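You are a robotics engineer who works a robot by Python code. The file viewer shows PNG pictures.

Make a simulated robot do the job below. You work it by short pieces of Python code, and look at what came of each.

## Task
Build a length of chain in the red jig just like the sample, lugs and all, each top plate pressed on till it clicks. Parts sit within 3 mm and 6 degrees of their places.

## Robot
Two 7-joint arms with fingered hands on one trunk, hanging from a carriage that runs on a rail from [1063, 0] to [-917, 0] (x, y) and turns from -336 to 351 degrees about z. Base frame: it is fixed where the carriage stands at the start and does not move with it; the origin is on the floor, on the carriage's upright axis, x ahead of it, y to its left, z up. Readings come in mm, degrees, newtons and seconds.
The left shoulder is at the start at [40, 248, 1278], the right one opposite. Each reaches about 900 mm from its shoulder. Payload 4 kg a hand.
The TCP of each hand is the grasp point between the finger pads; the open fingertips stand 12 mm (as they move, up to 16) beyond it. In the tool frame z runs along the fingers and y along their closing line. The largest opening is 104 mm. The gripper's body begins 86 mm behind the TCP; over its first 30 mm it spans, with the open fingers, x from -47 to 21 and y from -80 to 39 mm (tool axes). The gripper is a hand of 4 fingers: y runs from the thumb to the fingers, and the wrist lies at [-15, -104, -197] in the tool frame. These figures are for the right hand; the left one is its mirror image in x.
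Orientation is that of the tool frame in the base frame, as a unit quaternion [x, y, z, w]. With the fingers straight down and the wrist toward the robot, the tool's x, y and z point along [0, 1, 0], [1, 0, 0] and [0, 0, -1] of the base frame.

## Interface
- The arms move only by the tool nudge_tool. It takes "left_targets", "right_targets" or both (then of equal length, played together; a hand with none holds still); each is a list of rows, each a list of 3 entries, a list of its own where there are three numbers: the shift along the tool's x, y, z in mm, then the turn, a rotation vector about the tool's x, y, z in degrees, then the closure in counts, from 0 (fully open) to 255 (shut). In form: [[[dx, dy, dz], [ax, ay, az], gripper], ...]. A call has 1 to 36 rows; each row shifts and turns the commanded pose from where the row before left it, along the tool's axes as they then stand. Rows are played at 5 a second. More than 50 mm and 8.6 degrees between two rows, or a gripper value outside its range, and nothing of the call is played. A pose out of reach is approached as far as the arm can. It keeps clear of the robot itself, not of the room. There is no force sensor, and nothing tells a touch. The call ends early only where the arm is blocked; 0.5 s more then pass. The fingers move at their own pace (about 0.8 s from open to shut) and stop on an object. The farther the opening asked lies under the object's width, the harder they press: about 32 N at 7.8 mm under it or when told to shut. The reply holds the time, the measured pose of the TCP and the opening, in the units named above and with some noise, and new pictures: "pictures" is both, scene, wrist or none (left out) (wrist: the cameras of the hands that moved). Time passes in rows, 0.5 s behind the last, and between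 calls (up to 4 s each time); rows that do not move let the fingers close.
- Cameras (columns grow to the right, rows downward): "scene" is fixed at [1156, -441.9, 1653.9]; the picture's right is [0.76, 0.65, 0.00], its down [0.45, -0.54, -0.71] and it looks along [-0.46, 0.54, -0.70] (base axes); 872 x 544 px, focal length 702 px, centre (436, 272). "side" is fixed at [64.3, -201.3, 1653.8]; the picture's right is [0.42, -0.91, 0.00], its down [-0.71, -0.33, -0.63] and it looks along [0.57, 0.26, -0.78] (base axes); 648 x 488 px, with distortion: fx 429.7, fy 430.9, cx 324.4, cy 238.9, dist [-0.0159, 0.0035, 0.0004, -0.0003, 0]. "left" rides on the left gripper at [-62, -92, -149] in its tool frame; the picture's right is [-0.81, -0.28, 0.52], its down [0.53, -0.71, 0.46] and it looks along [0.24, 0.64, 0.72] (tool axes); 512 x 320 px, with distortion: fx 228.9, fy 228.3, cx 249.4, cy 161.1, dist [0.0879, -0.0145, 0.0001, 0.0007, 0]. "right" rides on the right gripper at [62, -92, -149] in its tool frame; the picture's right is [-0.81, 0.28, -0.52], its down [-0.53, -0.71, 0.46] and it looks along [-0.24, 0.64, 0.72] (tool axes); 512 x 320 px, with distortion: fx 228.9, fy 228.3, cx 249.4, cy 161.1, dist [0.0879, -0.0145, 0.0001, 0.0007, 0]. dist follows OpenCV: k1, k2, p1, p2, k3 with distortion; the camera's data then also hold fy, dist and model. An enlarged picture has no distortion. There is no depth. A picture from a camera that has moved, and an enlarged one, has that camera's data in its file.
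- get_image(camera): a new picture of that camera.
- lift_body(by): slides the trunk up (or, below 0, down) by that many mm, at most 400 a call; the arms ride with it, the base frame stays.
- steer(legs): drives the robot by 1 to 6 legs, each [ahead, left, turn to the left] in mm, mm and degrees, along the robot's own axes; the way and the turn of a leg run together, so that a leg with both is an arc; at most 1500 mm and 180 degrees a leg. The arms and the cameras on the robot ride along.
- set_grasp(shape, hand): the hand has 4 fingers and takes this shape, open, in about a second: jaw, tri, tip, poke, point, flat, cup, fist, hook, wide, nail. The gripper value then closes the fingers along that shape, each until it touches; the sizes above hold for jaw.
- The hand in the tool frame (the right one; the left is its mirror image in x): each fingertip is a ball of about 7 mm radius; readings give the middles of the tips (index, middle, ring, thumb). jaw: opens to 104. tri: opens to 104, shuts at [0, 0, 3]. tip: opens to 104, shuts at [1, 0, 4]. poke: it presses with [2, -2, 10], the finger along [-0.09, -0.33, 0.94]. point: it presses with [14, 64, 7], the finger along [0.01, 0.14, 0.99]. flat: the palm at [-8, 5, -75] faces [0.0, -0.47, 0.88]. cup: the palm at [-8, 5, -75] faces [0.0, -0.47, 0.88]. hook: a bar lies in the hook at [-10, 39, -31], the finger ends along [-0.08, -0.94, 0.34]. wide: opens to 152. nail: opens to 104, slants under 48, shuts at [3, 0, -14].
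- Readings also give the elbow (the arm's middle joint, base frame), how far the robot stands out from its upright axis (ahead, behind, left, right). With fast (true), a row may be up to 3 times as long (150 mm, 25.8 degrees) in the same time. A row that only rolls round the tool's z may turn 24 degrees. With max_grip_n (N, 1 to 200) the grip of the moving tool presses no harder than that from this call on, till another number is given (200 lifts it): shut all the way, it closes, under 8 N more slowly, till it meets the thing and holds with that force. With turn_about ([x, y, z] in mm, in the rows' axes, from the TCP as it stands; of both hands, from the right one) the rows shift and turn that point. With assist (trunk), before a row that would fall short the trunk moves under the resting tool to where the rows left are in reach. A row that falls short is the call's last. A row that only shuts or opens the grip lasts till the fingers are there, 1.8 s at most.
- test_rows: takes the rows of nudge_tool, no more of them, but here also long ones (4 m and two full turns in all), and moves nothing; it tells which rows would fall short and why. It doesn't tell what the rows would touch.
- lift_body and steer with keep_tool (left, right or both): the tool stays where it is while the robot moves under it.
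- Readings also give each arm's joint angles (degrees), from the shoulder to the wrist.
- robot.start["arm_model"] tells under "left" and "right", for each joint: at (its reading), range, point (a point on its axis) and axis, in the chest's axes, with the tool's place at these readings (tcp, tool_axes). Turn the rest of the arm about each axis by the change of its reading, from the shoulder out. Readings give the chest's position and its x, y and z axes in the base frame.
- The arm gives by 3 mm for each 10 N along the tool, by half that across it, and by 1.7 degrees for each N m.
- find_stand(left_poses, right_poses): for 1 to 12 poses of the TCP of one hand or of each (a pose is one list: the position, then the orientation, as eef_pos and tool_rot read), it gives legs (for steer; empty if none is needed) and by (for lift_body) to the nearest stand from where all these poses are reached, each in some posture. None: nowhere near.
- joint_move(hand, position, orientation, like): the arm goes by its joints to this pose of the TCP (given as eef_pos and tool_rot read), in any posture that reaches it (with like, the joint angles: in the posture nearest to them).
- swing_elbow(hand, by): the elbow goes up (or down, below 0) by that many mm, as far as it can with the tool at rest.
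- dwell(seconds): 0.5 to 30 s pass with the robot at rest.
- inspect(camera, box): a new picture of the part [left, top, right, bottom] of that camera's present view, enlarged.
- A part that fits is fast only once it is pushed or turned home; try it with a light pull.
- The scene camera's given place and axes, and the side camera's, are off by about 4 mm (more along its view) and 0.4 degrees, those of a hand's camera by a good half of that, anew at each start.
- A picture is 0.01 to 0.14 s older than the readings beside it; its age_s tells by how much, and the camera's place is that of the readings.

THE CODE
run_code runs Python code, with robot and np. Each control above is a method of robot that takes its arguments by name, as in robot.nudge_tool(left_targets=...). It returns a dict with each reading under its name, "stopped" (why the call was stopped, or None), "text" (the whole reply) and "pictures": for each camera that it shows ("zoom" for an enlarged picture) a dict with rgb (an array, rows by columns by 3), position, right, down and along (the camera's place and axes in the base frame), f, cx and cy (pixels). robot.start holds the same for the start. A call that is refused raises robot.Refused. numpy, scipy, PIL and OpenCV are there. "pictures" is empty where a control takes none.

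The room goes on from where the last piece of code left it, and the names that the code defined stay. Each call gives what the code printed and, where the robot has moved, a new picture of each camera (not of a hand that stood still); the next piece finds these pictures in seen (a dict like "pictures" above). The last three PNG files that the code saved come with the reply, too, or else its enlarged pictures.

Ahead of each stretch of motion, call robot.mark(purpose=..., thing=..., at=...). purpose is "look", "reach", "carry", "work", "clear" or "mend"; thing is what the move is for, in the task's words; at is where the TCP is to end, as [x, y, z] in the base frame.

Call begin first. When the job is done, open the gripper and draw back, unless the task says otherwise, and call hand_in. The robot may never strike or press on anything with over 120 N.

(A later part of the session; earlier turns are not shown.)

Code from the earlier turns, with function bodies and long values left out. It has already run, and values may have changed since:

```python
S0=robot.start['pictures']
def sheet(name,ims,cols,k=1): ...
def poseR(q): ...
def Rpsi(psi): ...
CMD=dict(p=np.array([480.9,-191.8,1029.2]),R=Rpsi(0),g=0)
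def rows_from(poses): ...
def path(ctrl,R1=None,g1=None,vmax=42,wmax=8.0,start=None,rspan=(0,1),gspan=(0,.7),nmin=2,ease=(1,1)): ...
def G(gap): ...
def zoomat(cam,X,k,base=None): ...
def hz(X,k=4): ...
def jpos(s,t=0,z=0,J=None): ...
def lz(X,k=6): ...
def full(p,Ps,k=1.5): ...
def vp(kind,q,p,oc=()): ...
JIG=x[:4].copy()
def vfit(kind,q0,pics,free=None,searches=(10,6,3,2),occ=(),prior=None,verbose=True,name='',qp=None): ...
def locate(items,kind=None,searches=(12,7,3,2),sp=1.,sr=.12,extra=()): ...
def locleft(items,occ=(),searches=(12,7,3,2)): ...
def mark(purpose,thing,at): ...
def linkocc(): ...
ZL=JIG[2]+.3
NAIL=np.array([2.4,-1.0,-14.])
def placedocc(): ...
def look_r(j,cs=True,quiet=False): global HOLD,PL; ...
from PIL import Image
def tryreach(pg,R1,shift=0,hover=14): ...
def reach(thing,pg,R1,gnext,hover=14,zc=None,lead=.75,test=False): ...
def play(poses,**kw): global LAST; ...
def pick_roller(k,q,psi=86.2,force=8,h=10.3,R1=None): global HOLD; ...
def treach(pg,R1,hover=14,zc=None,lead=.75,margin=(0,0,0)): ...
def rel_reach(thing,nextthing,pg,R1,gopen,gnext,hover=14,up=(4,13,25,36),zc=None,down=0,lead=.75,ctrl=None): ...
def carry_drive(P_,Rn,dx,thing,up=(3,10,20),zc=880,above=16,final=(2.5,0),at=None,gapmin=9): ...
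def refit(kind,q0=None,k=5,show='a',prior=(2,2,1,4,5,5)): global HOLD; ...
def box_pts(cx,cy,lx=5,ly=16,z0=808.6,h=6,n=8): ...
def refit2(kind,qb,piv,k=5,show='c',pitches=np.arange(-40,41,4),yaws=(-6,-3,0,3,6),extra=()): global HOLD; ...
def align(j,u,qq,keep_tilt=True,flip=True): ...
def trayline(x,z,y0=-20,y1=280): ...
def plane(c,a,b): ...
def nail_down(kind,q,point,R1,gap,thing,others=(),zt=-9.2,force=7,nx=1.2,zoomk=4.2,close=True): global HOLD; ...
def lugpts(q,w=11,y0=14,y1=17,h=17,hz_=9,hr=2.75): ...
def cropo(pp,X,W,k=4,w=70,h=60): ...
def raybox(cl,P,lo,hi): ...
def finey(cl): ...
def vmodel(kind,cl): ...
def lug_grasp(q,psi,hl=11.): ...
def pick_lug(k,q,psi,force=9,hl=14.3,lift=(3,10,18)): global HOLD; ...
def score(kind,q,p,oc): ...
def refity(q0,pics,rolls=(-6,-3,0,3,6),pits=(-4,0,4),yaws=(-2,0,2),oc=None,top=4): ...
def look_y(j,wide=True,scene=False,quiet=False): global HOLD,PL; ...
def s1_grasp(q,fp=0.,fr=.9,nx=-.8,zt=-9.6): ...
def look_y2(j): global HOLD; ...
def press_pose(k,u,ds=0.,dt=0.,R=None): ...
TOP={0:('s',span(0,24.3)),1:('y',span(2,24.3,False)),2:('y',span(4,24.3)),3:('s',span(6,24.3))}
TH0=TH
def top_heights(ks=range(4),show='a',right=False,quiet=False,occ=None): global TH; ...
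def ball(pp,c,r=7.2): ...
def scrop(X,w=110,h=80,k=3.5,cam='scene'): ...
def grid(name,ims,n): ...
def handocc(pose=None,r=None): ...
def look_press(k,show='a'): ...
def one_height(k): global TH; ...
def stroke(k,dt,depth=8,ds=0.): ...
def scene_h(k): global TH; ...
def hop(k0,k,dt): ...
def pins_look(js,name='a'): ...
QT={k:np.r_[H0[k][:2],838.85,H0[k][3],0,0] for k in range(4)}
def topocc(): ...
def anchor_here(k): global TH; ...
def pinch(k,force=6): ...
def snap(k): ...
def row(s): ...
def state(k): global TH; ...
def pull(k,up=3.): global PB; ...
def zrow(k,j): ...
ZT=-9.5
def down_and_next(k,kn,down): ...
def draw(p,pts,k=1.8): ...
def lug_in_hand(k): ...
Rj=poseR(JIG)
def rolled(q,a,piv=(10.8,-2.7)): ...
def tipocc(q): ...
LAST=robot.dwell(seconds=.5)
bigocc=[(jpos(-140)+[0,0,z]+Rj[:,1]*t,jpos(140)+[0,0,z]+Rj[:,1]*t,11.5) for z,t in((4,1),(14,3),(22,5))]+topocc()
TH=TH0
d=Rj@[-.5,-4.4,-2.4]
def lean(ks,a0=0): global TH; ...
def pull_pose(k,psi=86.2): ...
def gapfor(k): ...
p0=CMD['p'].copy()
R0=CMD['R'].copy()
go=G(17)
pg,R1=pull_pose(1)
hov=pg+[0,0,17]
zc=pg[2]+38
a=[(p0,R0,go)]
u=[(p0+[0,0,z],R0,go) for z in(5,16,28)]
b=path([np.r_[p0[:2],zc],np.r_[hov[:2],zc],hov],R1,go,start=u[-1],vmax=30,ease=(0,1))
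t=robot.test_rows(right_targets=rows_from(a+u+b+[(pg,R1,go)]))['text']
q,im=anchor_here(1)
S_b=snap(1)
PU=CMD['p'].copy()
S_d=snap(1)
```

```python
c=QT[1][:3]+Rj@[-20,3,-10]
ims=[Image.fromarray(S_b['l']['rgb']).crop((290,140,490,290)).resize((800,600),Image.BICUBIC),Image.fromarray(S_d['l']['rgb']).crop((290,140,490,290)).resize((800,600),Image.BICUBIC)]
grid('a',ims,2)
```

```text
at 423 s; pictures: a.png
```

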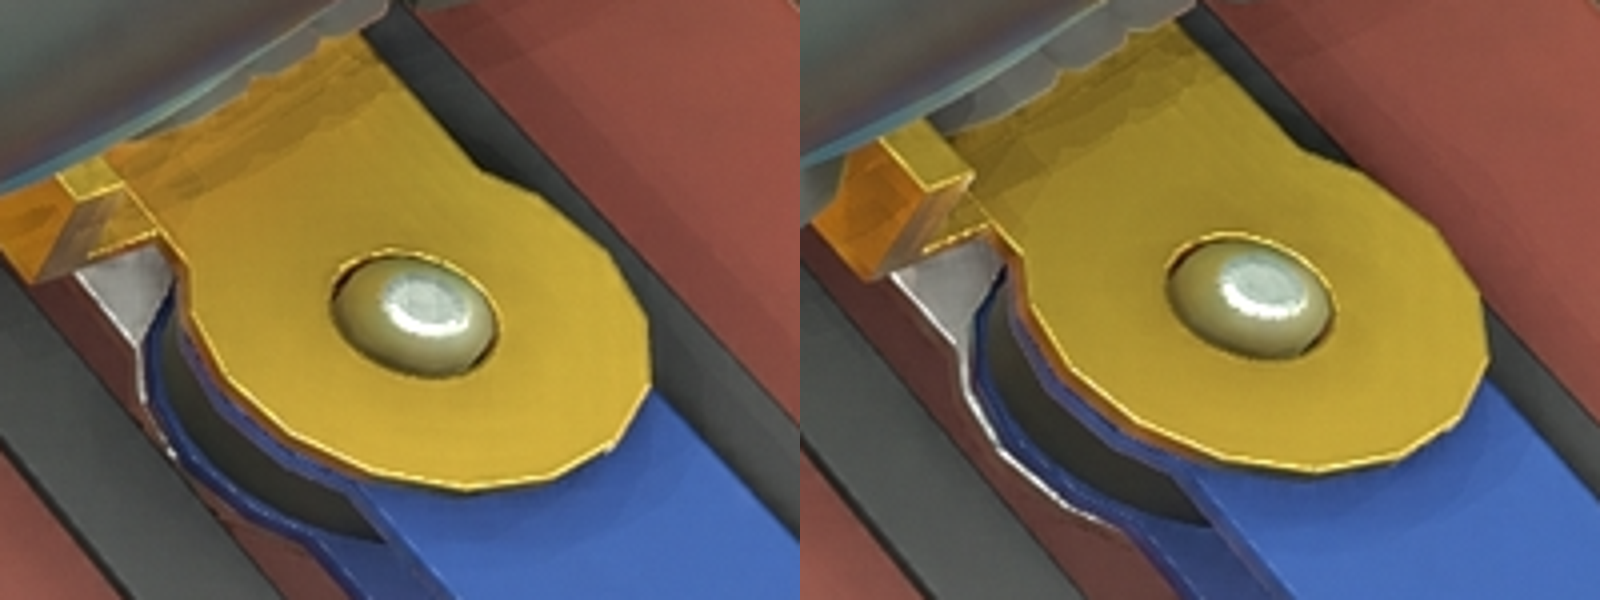

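```python
ZT=-11.2
p1=CMD['p'].copy();R0=CMD['R'].copy();p0=p1+Rj@[0,1.,-2.8];go=G(17)
pg,R1=pull_pose(0);hov=pg+[0,0,15];zc=p0[2]+34
a=[((p0+p1)/2,R0,255),(p0,R0,255),(p0,R0,go)];u=[(p0+[0,0,z],R0,go) for z in(5,16,26)]
b=path([np.r_[p0[:2],zc],np.r_[hov[:2],zc+4],hov],R1,G(28),start=u[-1],vmax=30,ease=(0,1))
for P,R,g in a+u+b: print(np.round((P-JIG[:3])@poseR(JIG),1),round(g))
t=robot.test_rows(right_targets=rows_from(a+u+b+[(pg,R1,G(28))]))['text'];assert 'every row' in t,t
mark('clear','top plate',p0+[0,0,26]);play(a);print(LAST['right_fingertips'])
assert LAST['right_finger_gap']>12
mark('reach','top plate',pg);play(u+b)
pics=[hz(jpos(s),3) for s in(-150,-110,20,100)]
locate([('J',JIG,p) for p in pics],extra=linkocc()+placedocc()+topocc(),sp=2.)
TH=2.5;p=hz(QT[0][:3]+Rj@[-8,0,0],4);oc=handocc()+tipocc(QT[0])
q=vfit('s',QT[0],[p],occ=oc,prior=(2,2,.1,1,.3,.3),searches=(8,4,2));im=full(p,[vp('s',q,p,oc)],1.5);TH=TH0
print(q-QT[0],CMD['p']-pg)
grid('a',[Image.fromarray(im).resize((768,480)),Image.fromarray(lz(QT[1][:3]+[20,0,-8],3)['rgb']).resize((768,480),Image.BICUBIC)],2)
```

```text
[-36.3  17.2  21.1] 255
[-36.3  17.7  19.7] 255
[-36.3  17.7  19.7] 213
[-36.3  17.7  24.7] 213
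[-36.3  17.7  35.7] 213
[-36.3  17.7  45.7] 213
[-58.1  13.6  51.2] 203
[-81.2   9.3  50.3] 194
[-103.5    5.1   44.4] 186
[-115.9    2.7   34.1] 186
[-117.8    2.4   26.2] 186
t 424.8 stop None | tcp [942.5 114.9 836.2] psi 86.56 | err [-0.92 -0.04  0.05] [-0.   -0.02  0.47] | gap 17.7 tips [3.5, 16.0, -14.1] [2.7, -17.6, -15.0]
   q [43.3, 15.2, -73.2, 89.6, 59.4, -56.0, -23.6] elbow [795.9, -305.8, 1050.7] base [532.7, -1.2, 0.1] chest [528.3, -1.6, 1277.3]
[[3.5, 16.0, -14.1], [-10.2, -3.2, -47.9], [-24.8, -7.4, -55.7], [2.7, -17.6, -15.0]]
t 426.9 stop None | tcp [861.4 104.4 843. ] psi 86.56 | err [ 0.36 -0.6   0.35] [0.   0.   0.36] | gap 28.2 tips [2.1, 20.0, -13.0] [1.9, -22.1, -14.7]
   q [38.0, 21.2, -76.0, 105.7, 49.1, -58.0, -12.0] elbow [767.7, -339.3, 1037.3] base [532.7, -1.2, 0.1] chest [528.3, -1.7, 1277.3]
true-cmd [ 0.57  0.04  0.2  -0.01 -0.08  0.2 ] good 133/144 sd [0.04 0.11 0.25] | reading-true [-0.21 -0.64  0.15]
s [858.94 103.69 838.86 175.5    0.03  -0.1 ] good ['62/101'] sd [0.05 0.06 0.06 0.22 0.16 0.17]
[ 0.36 -0.47  0.01 -0.88  0.03 -0.1 ] [ 0.57  0.04 15.2 ]
at 427 s; pictures: scene, right, side, a.png
```

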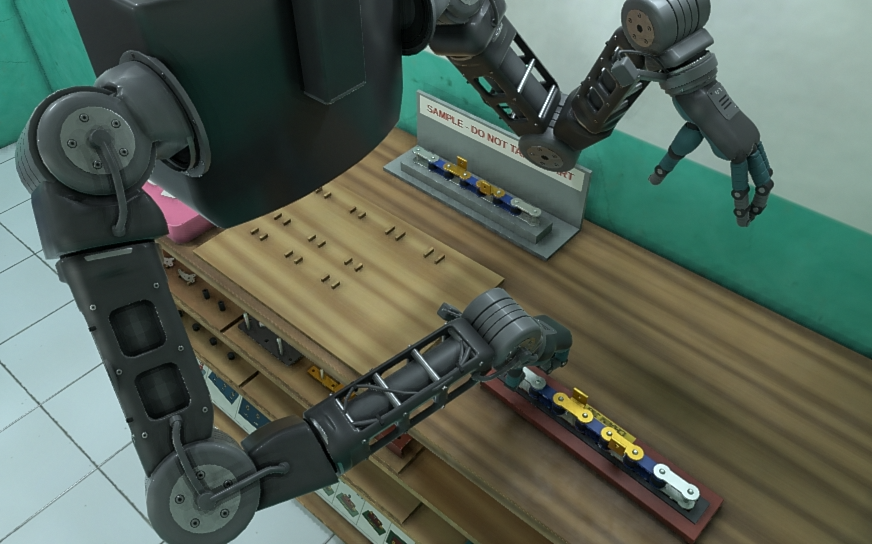

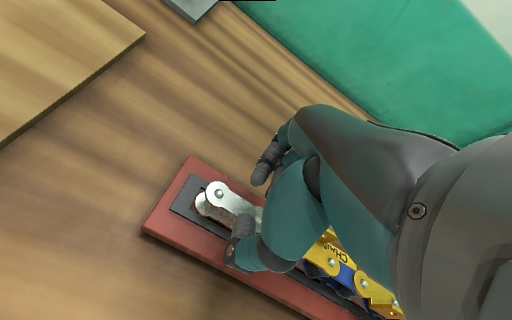

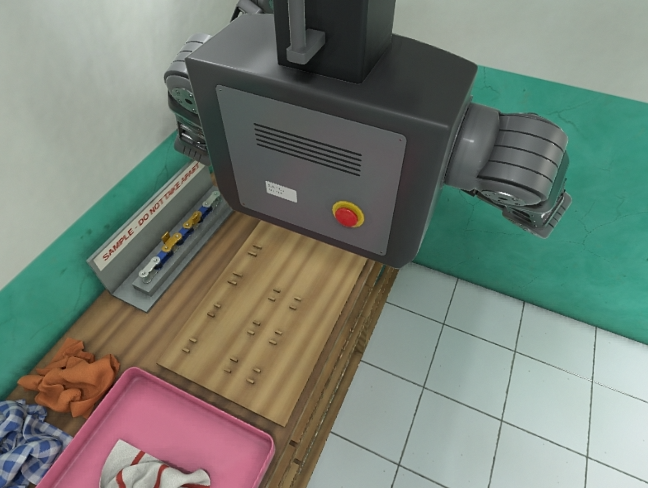

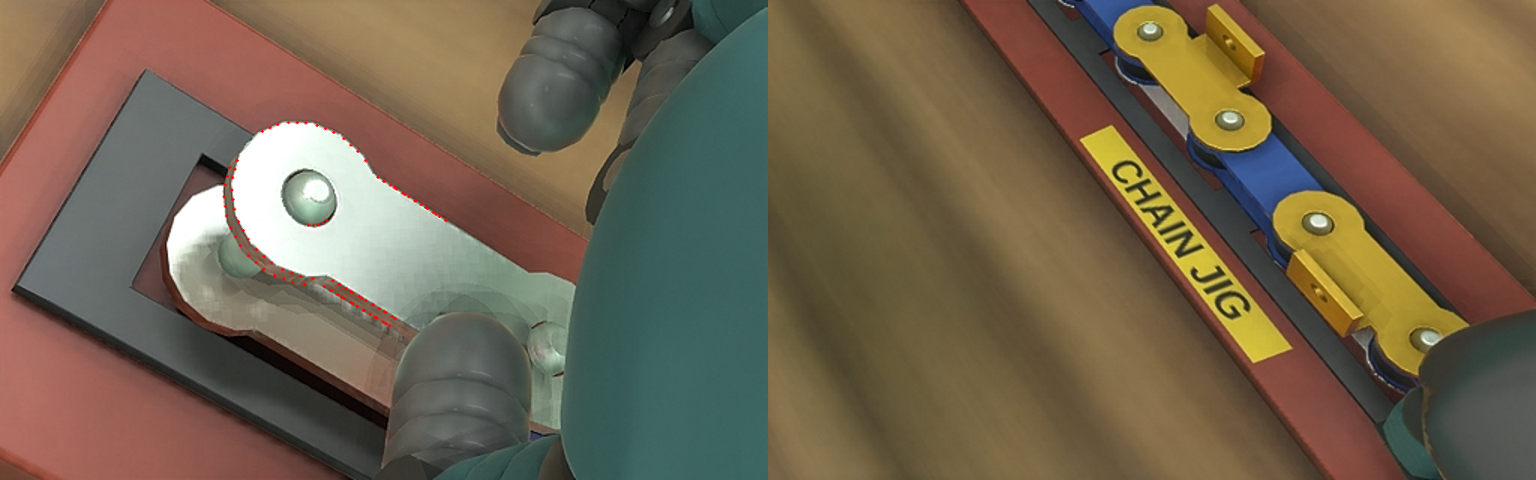

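```python
QT[0][:2]=q[:2];QT[0][3]=q[3]
pinch(0,6)
def anchor0():
    pics=[hz(jpos(s),3) for s in(-160,-120,100)]
    locate([('J',JIG,p) for p in pics],extra=linkocc()+placedocc()+topocc(),sp=2.)
    global TH
    TH=2.5;qa=QT[0]+[0,0,max(0,CMD['p'][2]-pull_pose(0)[0][2]-2),0,0,0];p=hz(QT[0][:3]+Rj@[-14,0,-6],5);oc=handocc()+tipocc(qa)
    q=vfit('s',qa,[p],occ=oc,prior=(.3,.3,3,1,2,2),searches=(12,8,4,2));TH=TH0
    print('plate - rest',q-QT[0],'hand - grasp',CMD['p']-pull_pose(0)[0]);return Image.fromarray(p['rgb']).resize((896,560),Image.BICUBIC)
i0=anchor0();e=CMD['p']-pull_pose(0)[0]
assert e[2]<.9 and 8<LAST['right_finger_gap']<15
pull(0,4.2-e[2]);PU=CMD['p'].copy()
i1=anchor0();print(CMD['p']-PU,LAST['right_fingertips']);grid('a',[i0,i1],2)
```

```text
t 429.3 stop None | tcp [862.2 104.1 828.4] psi 86.56 | err [ 0.8  -0.43  0.75] [ 0.11 -0.    0.36] | gap 11.0 tips [2.8, 10.9, -14.4] [2.7, -14.7, -14.9]
   q [37.1, 21.0, -76.5, 104.0, 48.8, -56.3, -13.2] elbow [763.6, -338.4, 1036.8] base [532.7, -1.2, 0.1] chest [528.4, -1.9, 1277.4]
[[2.8, 10.9, -14.4], [-9.0, -2.5, -52.0], [-24.9, -7.5, -60.1], [2.7, -14.7, -14.9]]
true-cmd [ 0.61 -0.16  0.64 -0.   -0.01  0.04] good 106/107 sd [0.04 0.12 0.24] | reading-true [ 0.19 -0.27  0.11]
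s [858.74 103.68 838.48 175.93  -0.84  -0.5 ] good ['57/82'] sd [0.07 0.16 0.27 0.35 0.31 0.45]
plate - rest [-0.2  -0.01 -0.37  0.43 -0.84 -0.5 ] hand - grasp [ 0.61 -0.16  0.64]
t 430.2 stop None | tcp [860.1 103.4 830.7] psi 86.56 | err [-1.91 -0.97 -1.15] [0.   0.01 0.33] | gap 10.5 tips [3.6, 10.8, -13.0] [2.7, -14.7, -14.9]
   q [37.2, 21.2, -76.5, 104.3, 48.9, -56.6, -13.0] elbow [761.7, -338.8, 1032.0] base [532.7, -1.2, 0.1] chest [528.3, -1.6, 1277.3]
true-cmd [-0.16 -0.85 -1.64 -0.01 -0.02  0.05] good 107/110 sd [0.04 0.12 0.25] | reading-true [-1.75 -0.12  0.49]
s [859.   103.43 838.18 176.86  -3.61  -1.05] good ['56/68'] sd [0.08 0.15 0.27 0.35 0.34 0.46]
plate - rest [ 0.06 -0.26 -0.67  1.36 -3.61 -1.05] hand - grasp [ 0.45 -1.01  2.56]
[-0.16 -0.85 -1.64] [[3.6, 10.8, -13.0], [-9.0, -2.1, -56.1], [-25.6, -6.6, -63.7], [2.7, -14.7, -14.9]]
at 430 s; pictures: scene, right, side, a.png
```

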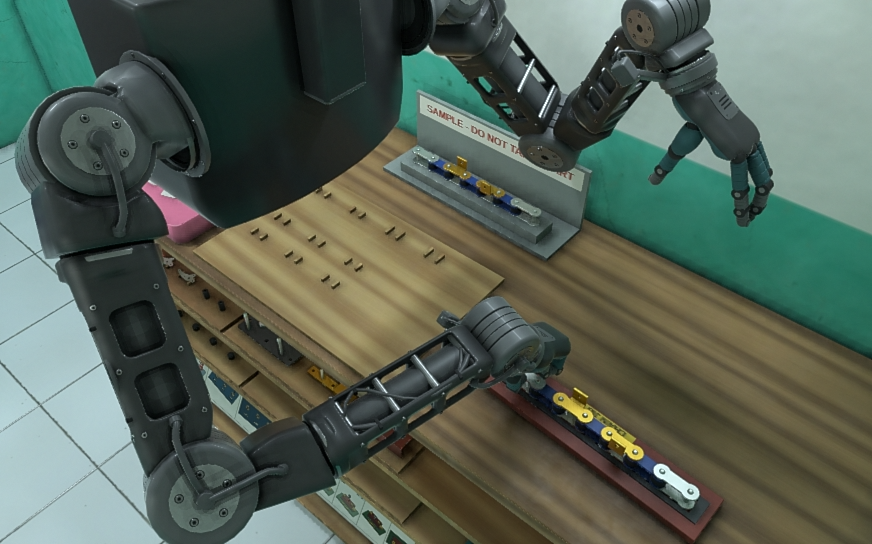

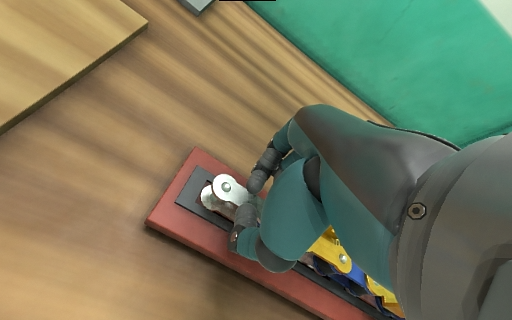

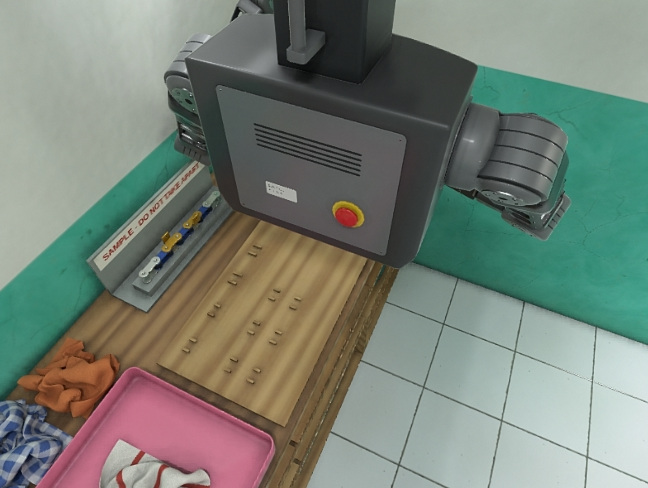

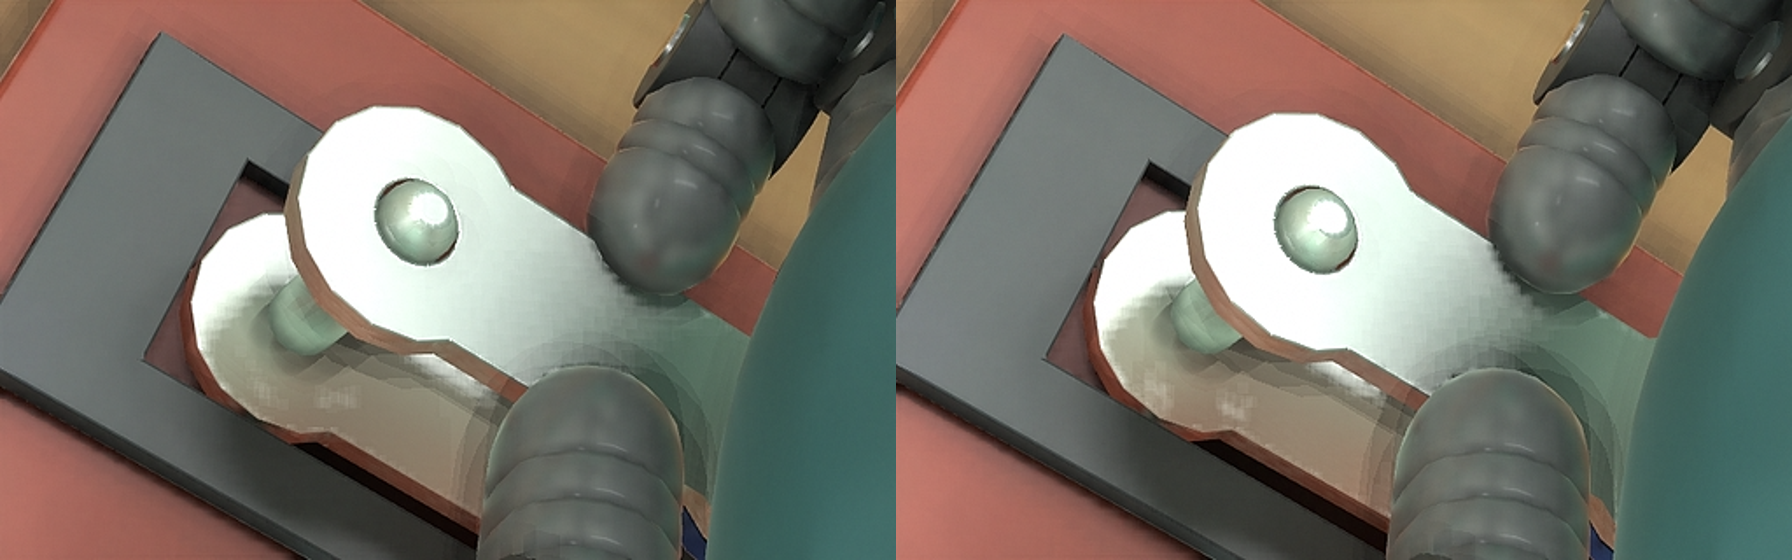

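```python
P1=CMD['p'].copy();R1=CMD['R'].copy()
play([(P1+[0,.4,1.8],R1,255)]);PU=CMD['p'].copy()
i2=anchor0();print(CMD['p']-PU,LAST['right_fingertips']);grid('a',[i0,i2],2)
```

```text
t 430.8 stop None | tcp [860.6 104.2 831.9] psi 86.56 | err [-1.25  0.28 -0.11] [0.01 0.14 0.28] | gap 10.3 tips [3.6, 10.8, -13.0] [2.7, -14.7, -14.9]
   q [37.3, 21.0, -76.4, 104.3, 48.9, -56.8, -12.9] elbow [765.0, -337.8, 1030.4] base [532.7, -1.2, 0.1] chest [528.2, -1.8, 1277.3]
true-cmd [ 0.19  0.48 -0.18 -0.   -0.02  0.05] good 106/110 sd [0.04 0.12 0.25] | reading-true [-1.43 -0.2   0.07]
s [858.96 103.58 841.19 176.22  -1.56  -1.8 ] good ['53/74'] sd [0.07 0.15 0.26 0.33 0.32 0.45]
plate - rest [ 0.02 -0.11  2.34  0.72 -1.56 -1.8 ] hand - grasp [ 0.63 -0.13  4.18]
[ 0.19  0.48 -0.18] [[3.6, 10.8, -13.0], [-9.0, -2.1, -56.1], [-25.6, -6.6, -63.7], [2.7, -14.7, -14.9]]
at 431 s; pictures: scene, side, a.png
```

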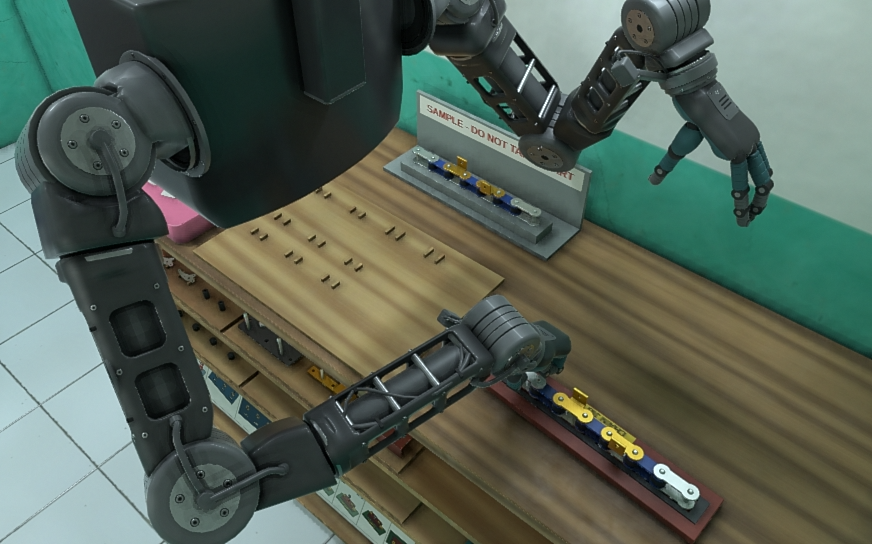

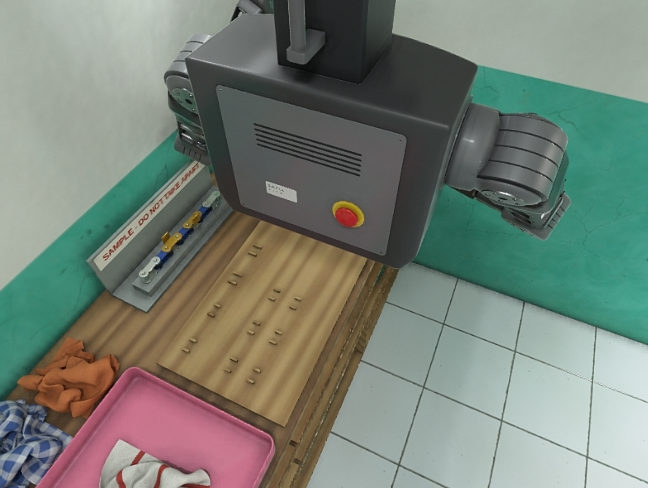

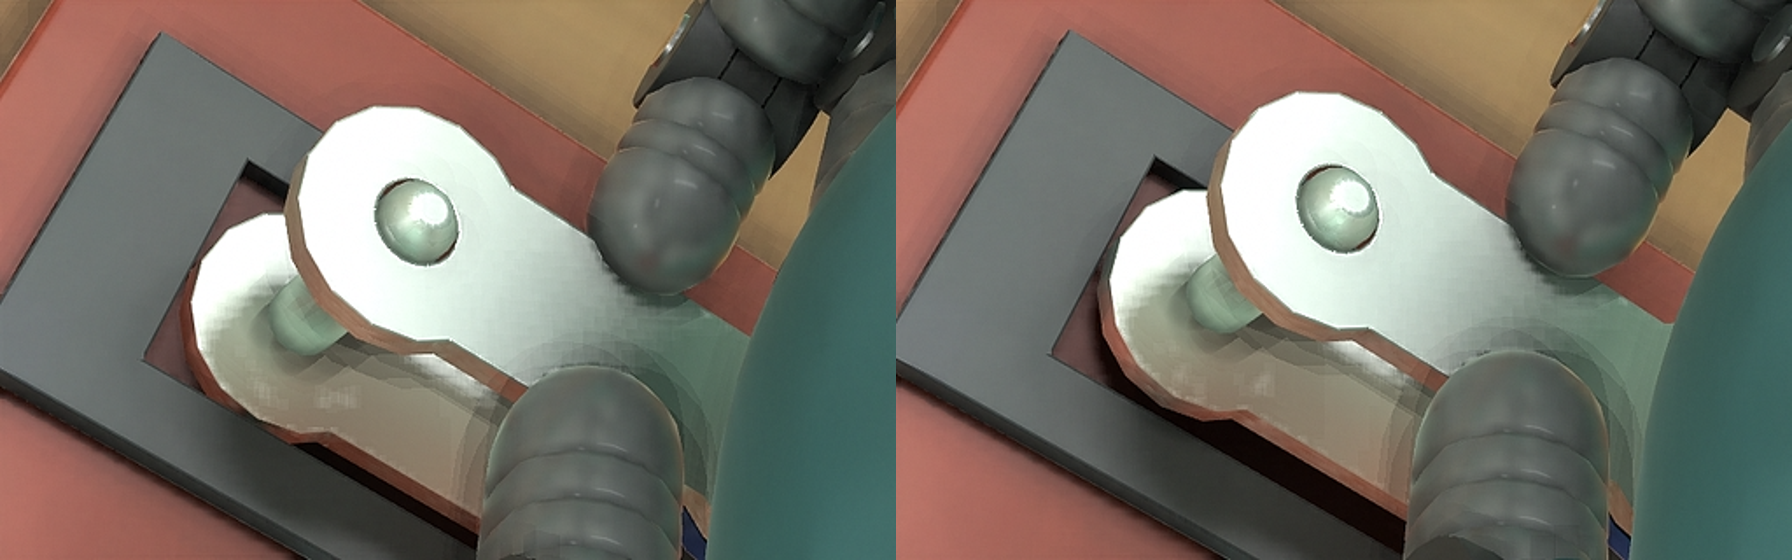

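```python
p1=CMD['p'].copy();R0=CMD['R'].copy();p0=p1+[-.3,0,-3.6];go=G(28)
a=[(p1*.45+p0*.55,R0,255),(p0,R0,255),(p0,R0,go)];u=[(p0+[0,0,z],R0,go) for z in(5,17,36)]
end=np.array([835.,10,975])
b=path([p0+[0,0,100],end],Rpsi(66),0,start=u[-1],vmax=38,ease=(0,1),gspan=(.15,.9))
for P,R,g in a+u+b: print(np.round(P,1),round(g))
t=robot.test_rows(right_targets=rows_from(a+u+b))['text'];assert 'every row' in t,t
mark('clear','top plate',end);play(a);print(LAST['right_fingertips'])
assert LAST['right_finger_gap']>24
play(u+b)
```

```text
[861.9 104.4 829.8] 255
[861.7 104.4 828.2] 255
[861.7 104.4 828.2] 186
[861.7 104.4 833.2] 186
[861.7 104.4 845.2] 186
[861.7 104.4 864.2] 186
[860.1  98.8 894.4] 174
[855.8  83.4 920.7] 125
[849.7  62.1 942.2] 76
[842.8  37.6 959.7] 27
[837.6  19.3 970.2] 0
[835.  10. 975.] 0
t 432.4 stop None | tcp [861.  105.1 829.2] psi 86.56 | err [-0.73  0.7   0.97] [0.01 0.04 0.23] | gap 28.4 tips [2.4, 20.6, -14.2] [2.4, -22.1, -16.0]
   q [37.2, 21.0, -76.5, 104.2, 48.8, -56.5, -13.0] elbow [764.1, -335.4, 1033.8] base [532.7, -1.2, 0.1] chest [528.3, -1.6, 1277.3]
[[2.4, 20.6, -14.2], [-9.2, -3.7, -47.4], [-25.0, -7.2, -56.4], [2.4, -22.1, -16.0]]
t 434.7 stop None | tcp [833.6  10.  976.6] psi 66.10 | err [-1.4  0.   1.6] [-0.11  0.02  0.1 ] | gap 93.1 tips [0.7, 60.0, 2.1] [0.1, -59.5, 1.5]
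   q [37.5, 37.2, -64.6, 137.7, 42.7, -75.4, 17.6] elbow [749.3, -422.9, 1068.0] base [532.7, -1.2, 0.1] chest [528.4, -1.6, 1277.0]
at 435 s; pictures: scene, right, side
```

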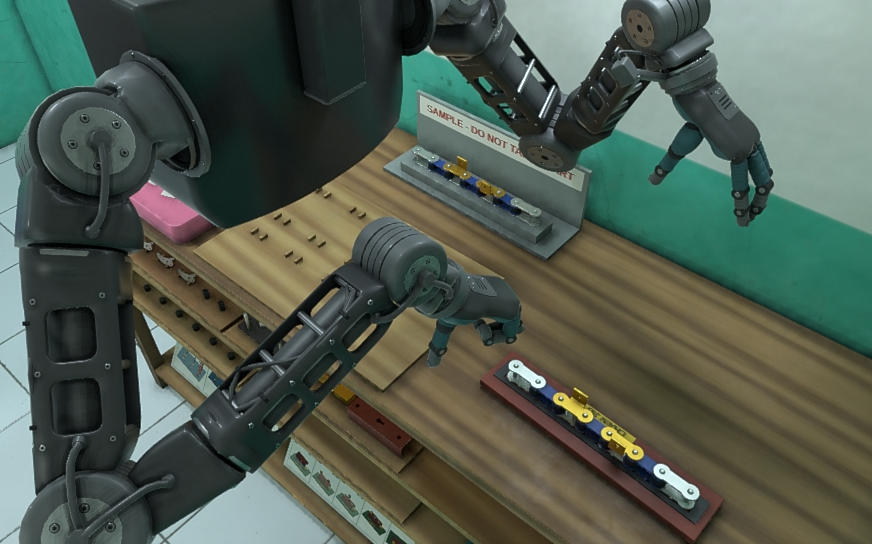

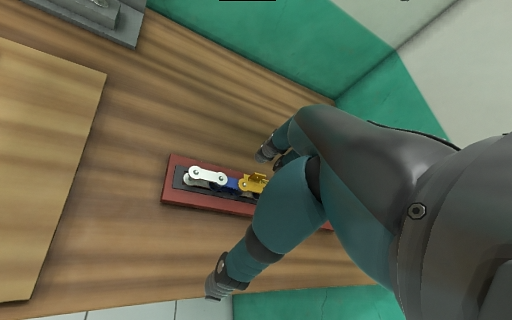

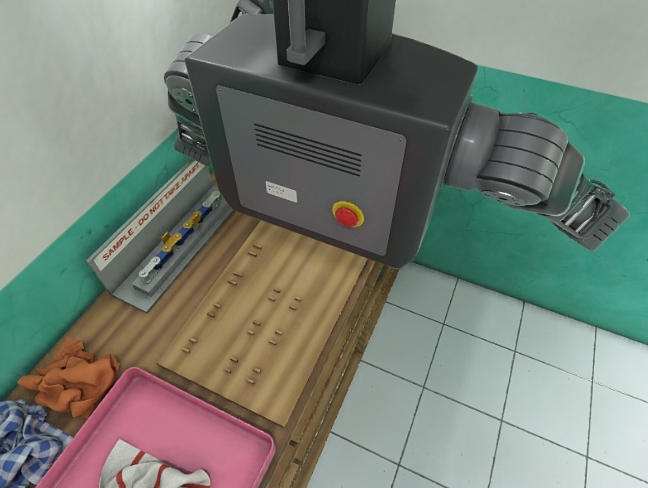

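```python
L1=[lz(jpos(-80),4),lz(jpos(0),4),lz(jpos(150),5)]
locleft([('J',JIG,p) for p in L1],linkocc()+placedocc()+topocc())
pics=[hz(jpos(s),4) for s in(-150,-90)]
locate([('J',JIG,p) for p in pics],extra=linkocc()+placedocc()+topocc(),sp=2.)
TH=2.5
for k in range(4):
    kd=TOP[k][0];qa=QT[k];pics=[zoomat('scene',qa[:3],6,S0['scene']),lz(qa[:3],6) if k else hz(qa[:3],6)];oc=tipocc(qa)
    q=vfit(kd,qa,pics,occ=oc,prior=(1,1,2,2,3,2),searches=(10,6,3,2),verbose=True)
    print(k,'off its place (s,t)',np.round((q[:3]-jpos(-120+80*k))@Rj,2)[:2],'top above foot plate %.2f'%(q[2]-ZL),'yaw',round((q[3]-JIG[3]+90)%180-90,1),'roll,pitch',np.round(q[4:],1))
TH=TH0
za=zoomat('scene',jpos(0)+[0,0,15],3.2,S0['scene']);zb=zoomat('scene',np.array([548,402,845.]),5,S0['scene'])
grid('a',[Image.fromarray(za['rgb']),Image.fromarray(zb['rgb'])],2)
grid('b',[scrop(QT[k][:3]-[0,0,8],200,140,2.3) for k in range(4)],2)
```

```text
left off [-0.01 -0.42  0.47 -0.04 -0.02  0.02] good 288/288 sd [0.19 0.2  0.23]
true-cmd [-2.03  0.61  0.34  0.01  0.    0.03] good 164/165 sd [0.11 0.14 0.25] | reading-true [ 0.63 -0.61  1.26]
s [858.14 103.66 839.69 176.19  -0.16  -0.08] good ['210/216', '180/217'] sd [0.02 0.04 0.06 0.09 0.15 0.12]
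0 off its place (s,t) [-0.65  0.83] top above foot plate 22.89 yaw -0.0 roll,pitch [-0.2 -0.1]
y [939.12  98.08 839.29  -2.51  -0.13   0.01] good ['206/251', '171/187'] sd [0.02 0.01 0.02 0.04 0.06 0.07]
1 off its place (s,t) [0.52 0.58] top above foot plate 22.49 yaw 1.3 roll,pitch [-0.1  0. ]
y [1018.87   92.23  839.26  176.27   -0.07    0.13] good ['204/215', '220/224'] sd [0.02 0.01 0.02 0.04 0.07 0.06]
2 off its place (s,t) [ 0.48 -0.02] top above foot plate 22.47 yaw 0.0 roll,pitch [-0.1  0.1]
s [1098.75   87.37  839.41  176.3    -0.36    0.17] good ['191/217', '142/190'] sd [0.02 0.01 0.02 0.06 0.14 0.09]
3 off its place (s,t) [0.51 0.38] top above foot plate 22.61 yaw 0.1 roll,pitch [-0.4  0.2]
at 440 s; pictures: a.png, b.png
```

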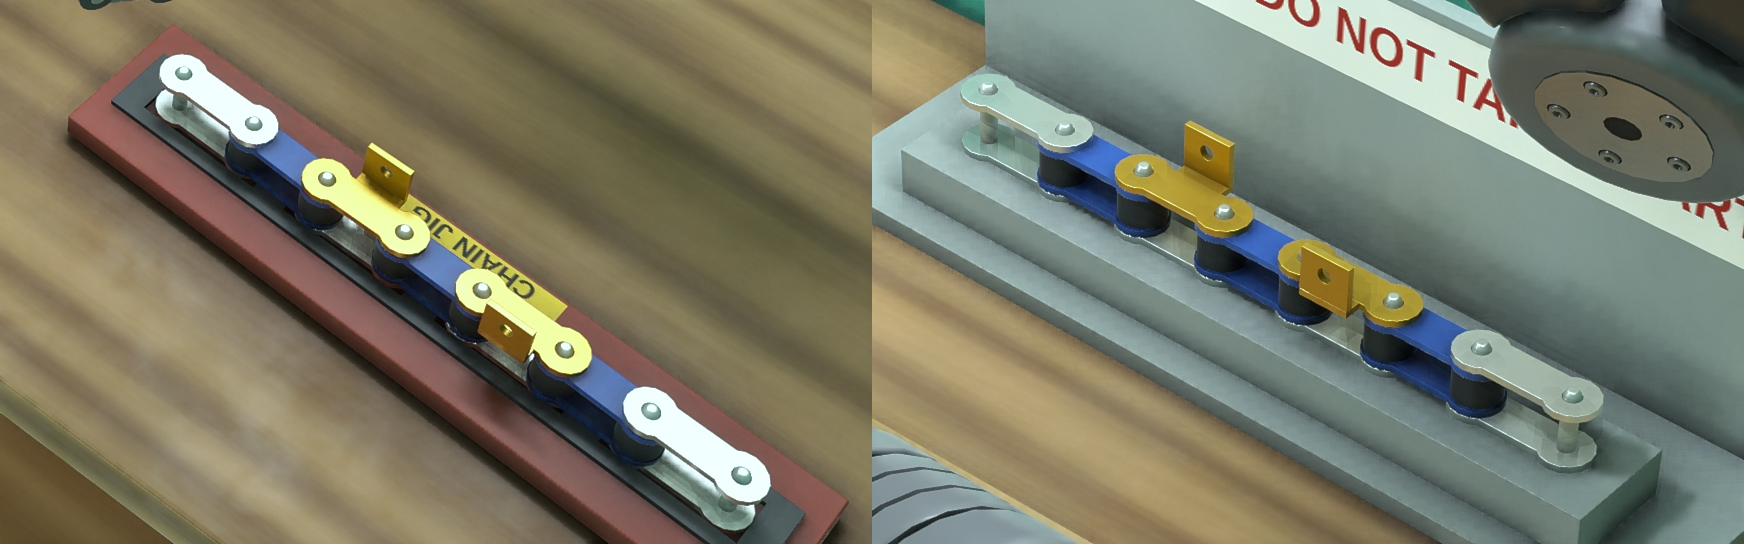

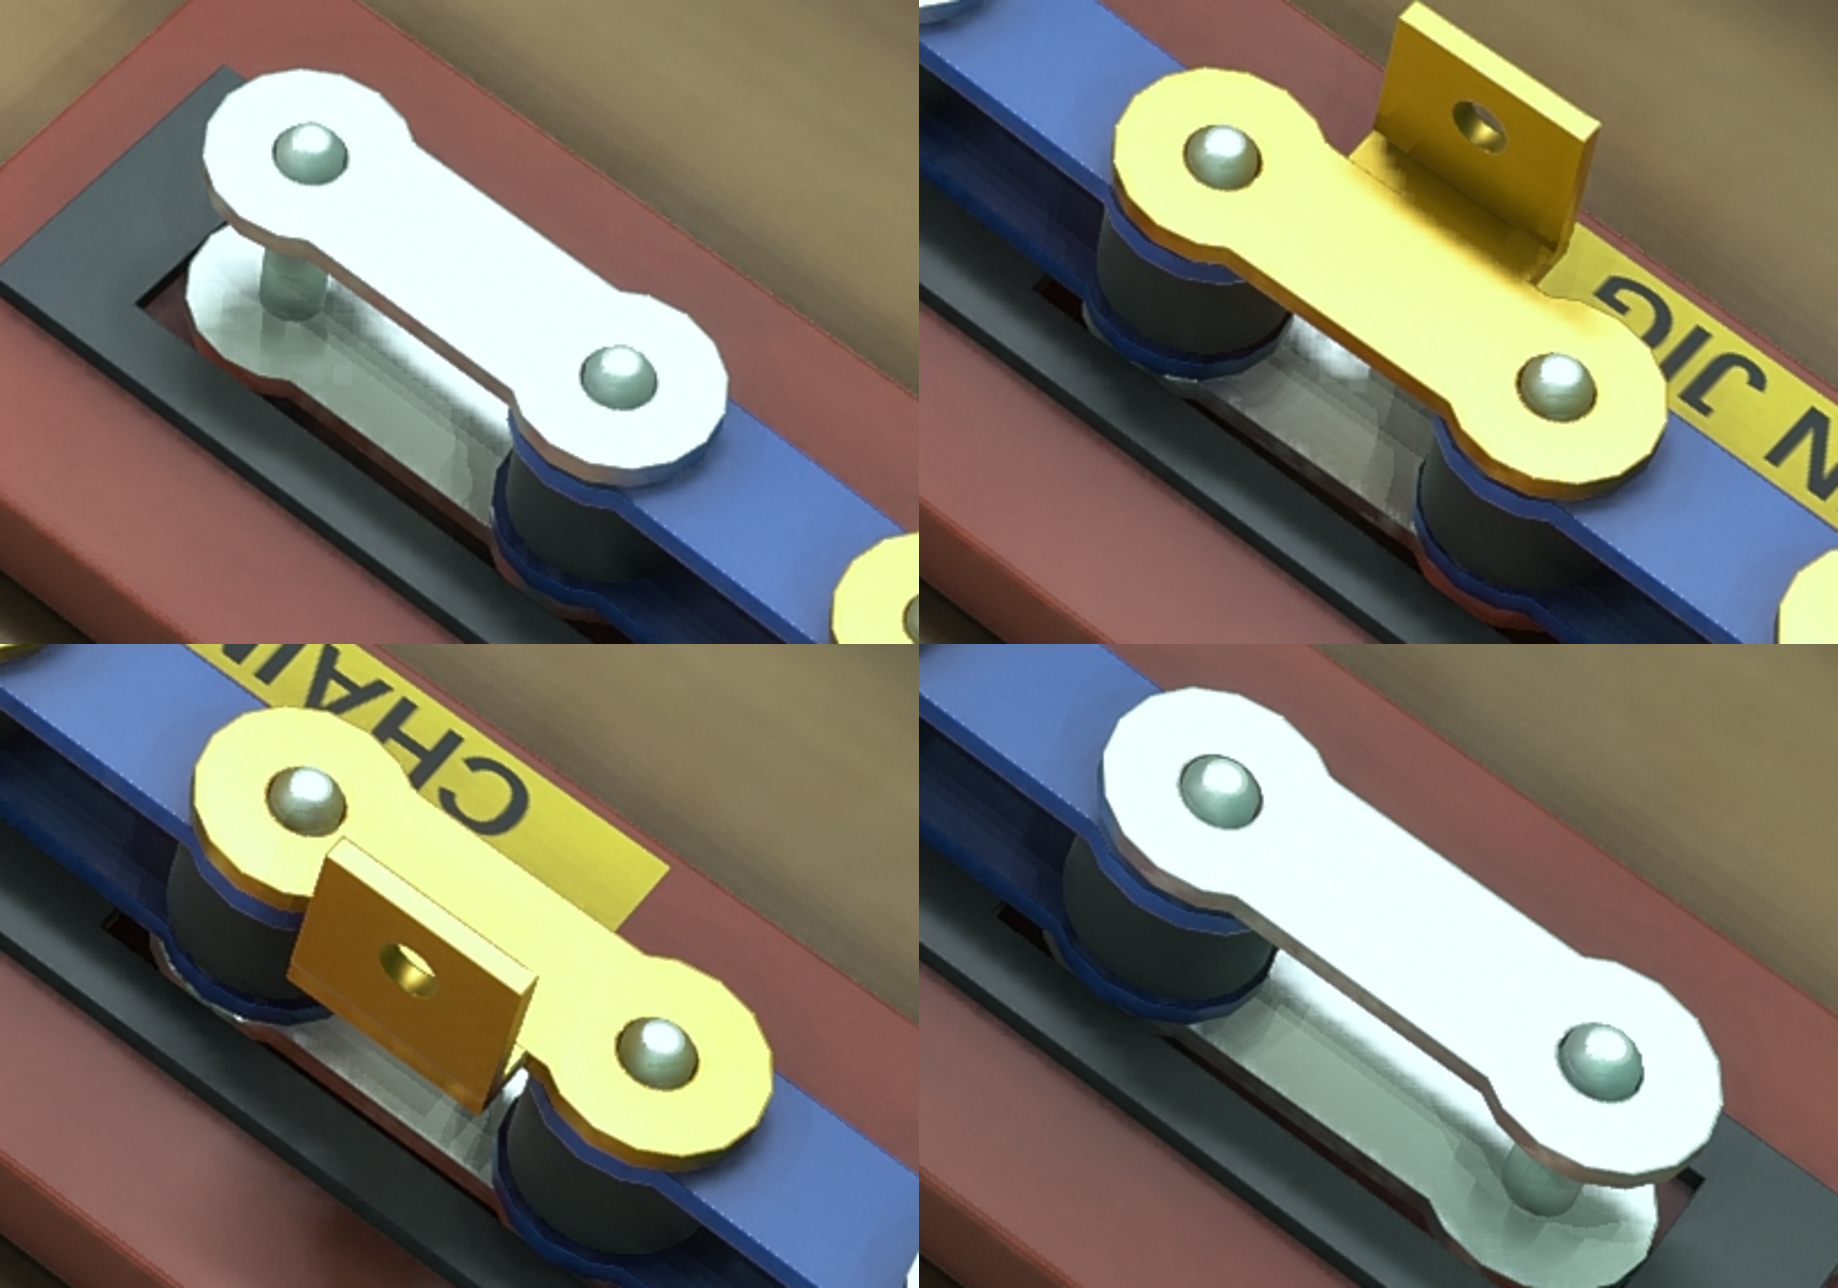

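Request:
hand_in()

```text
Handed in.
```

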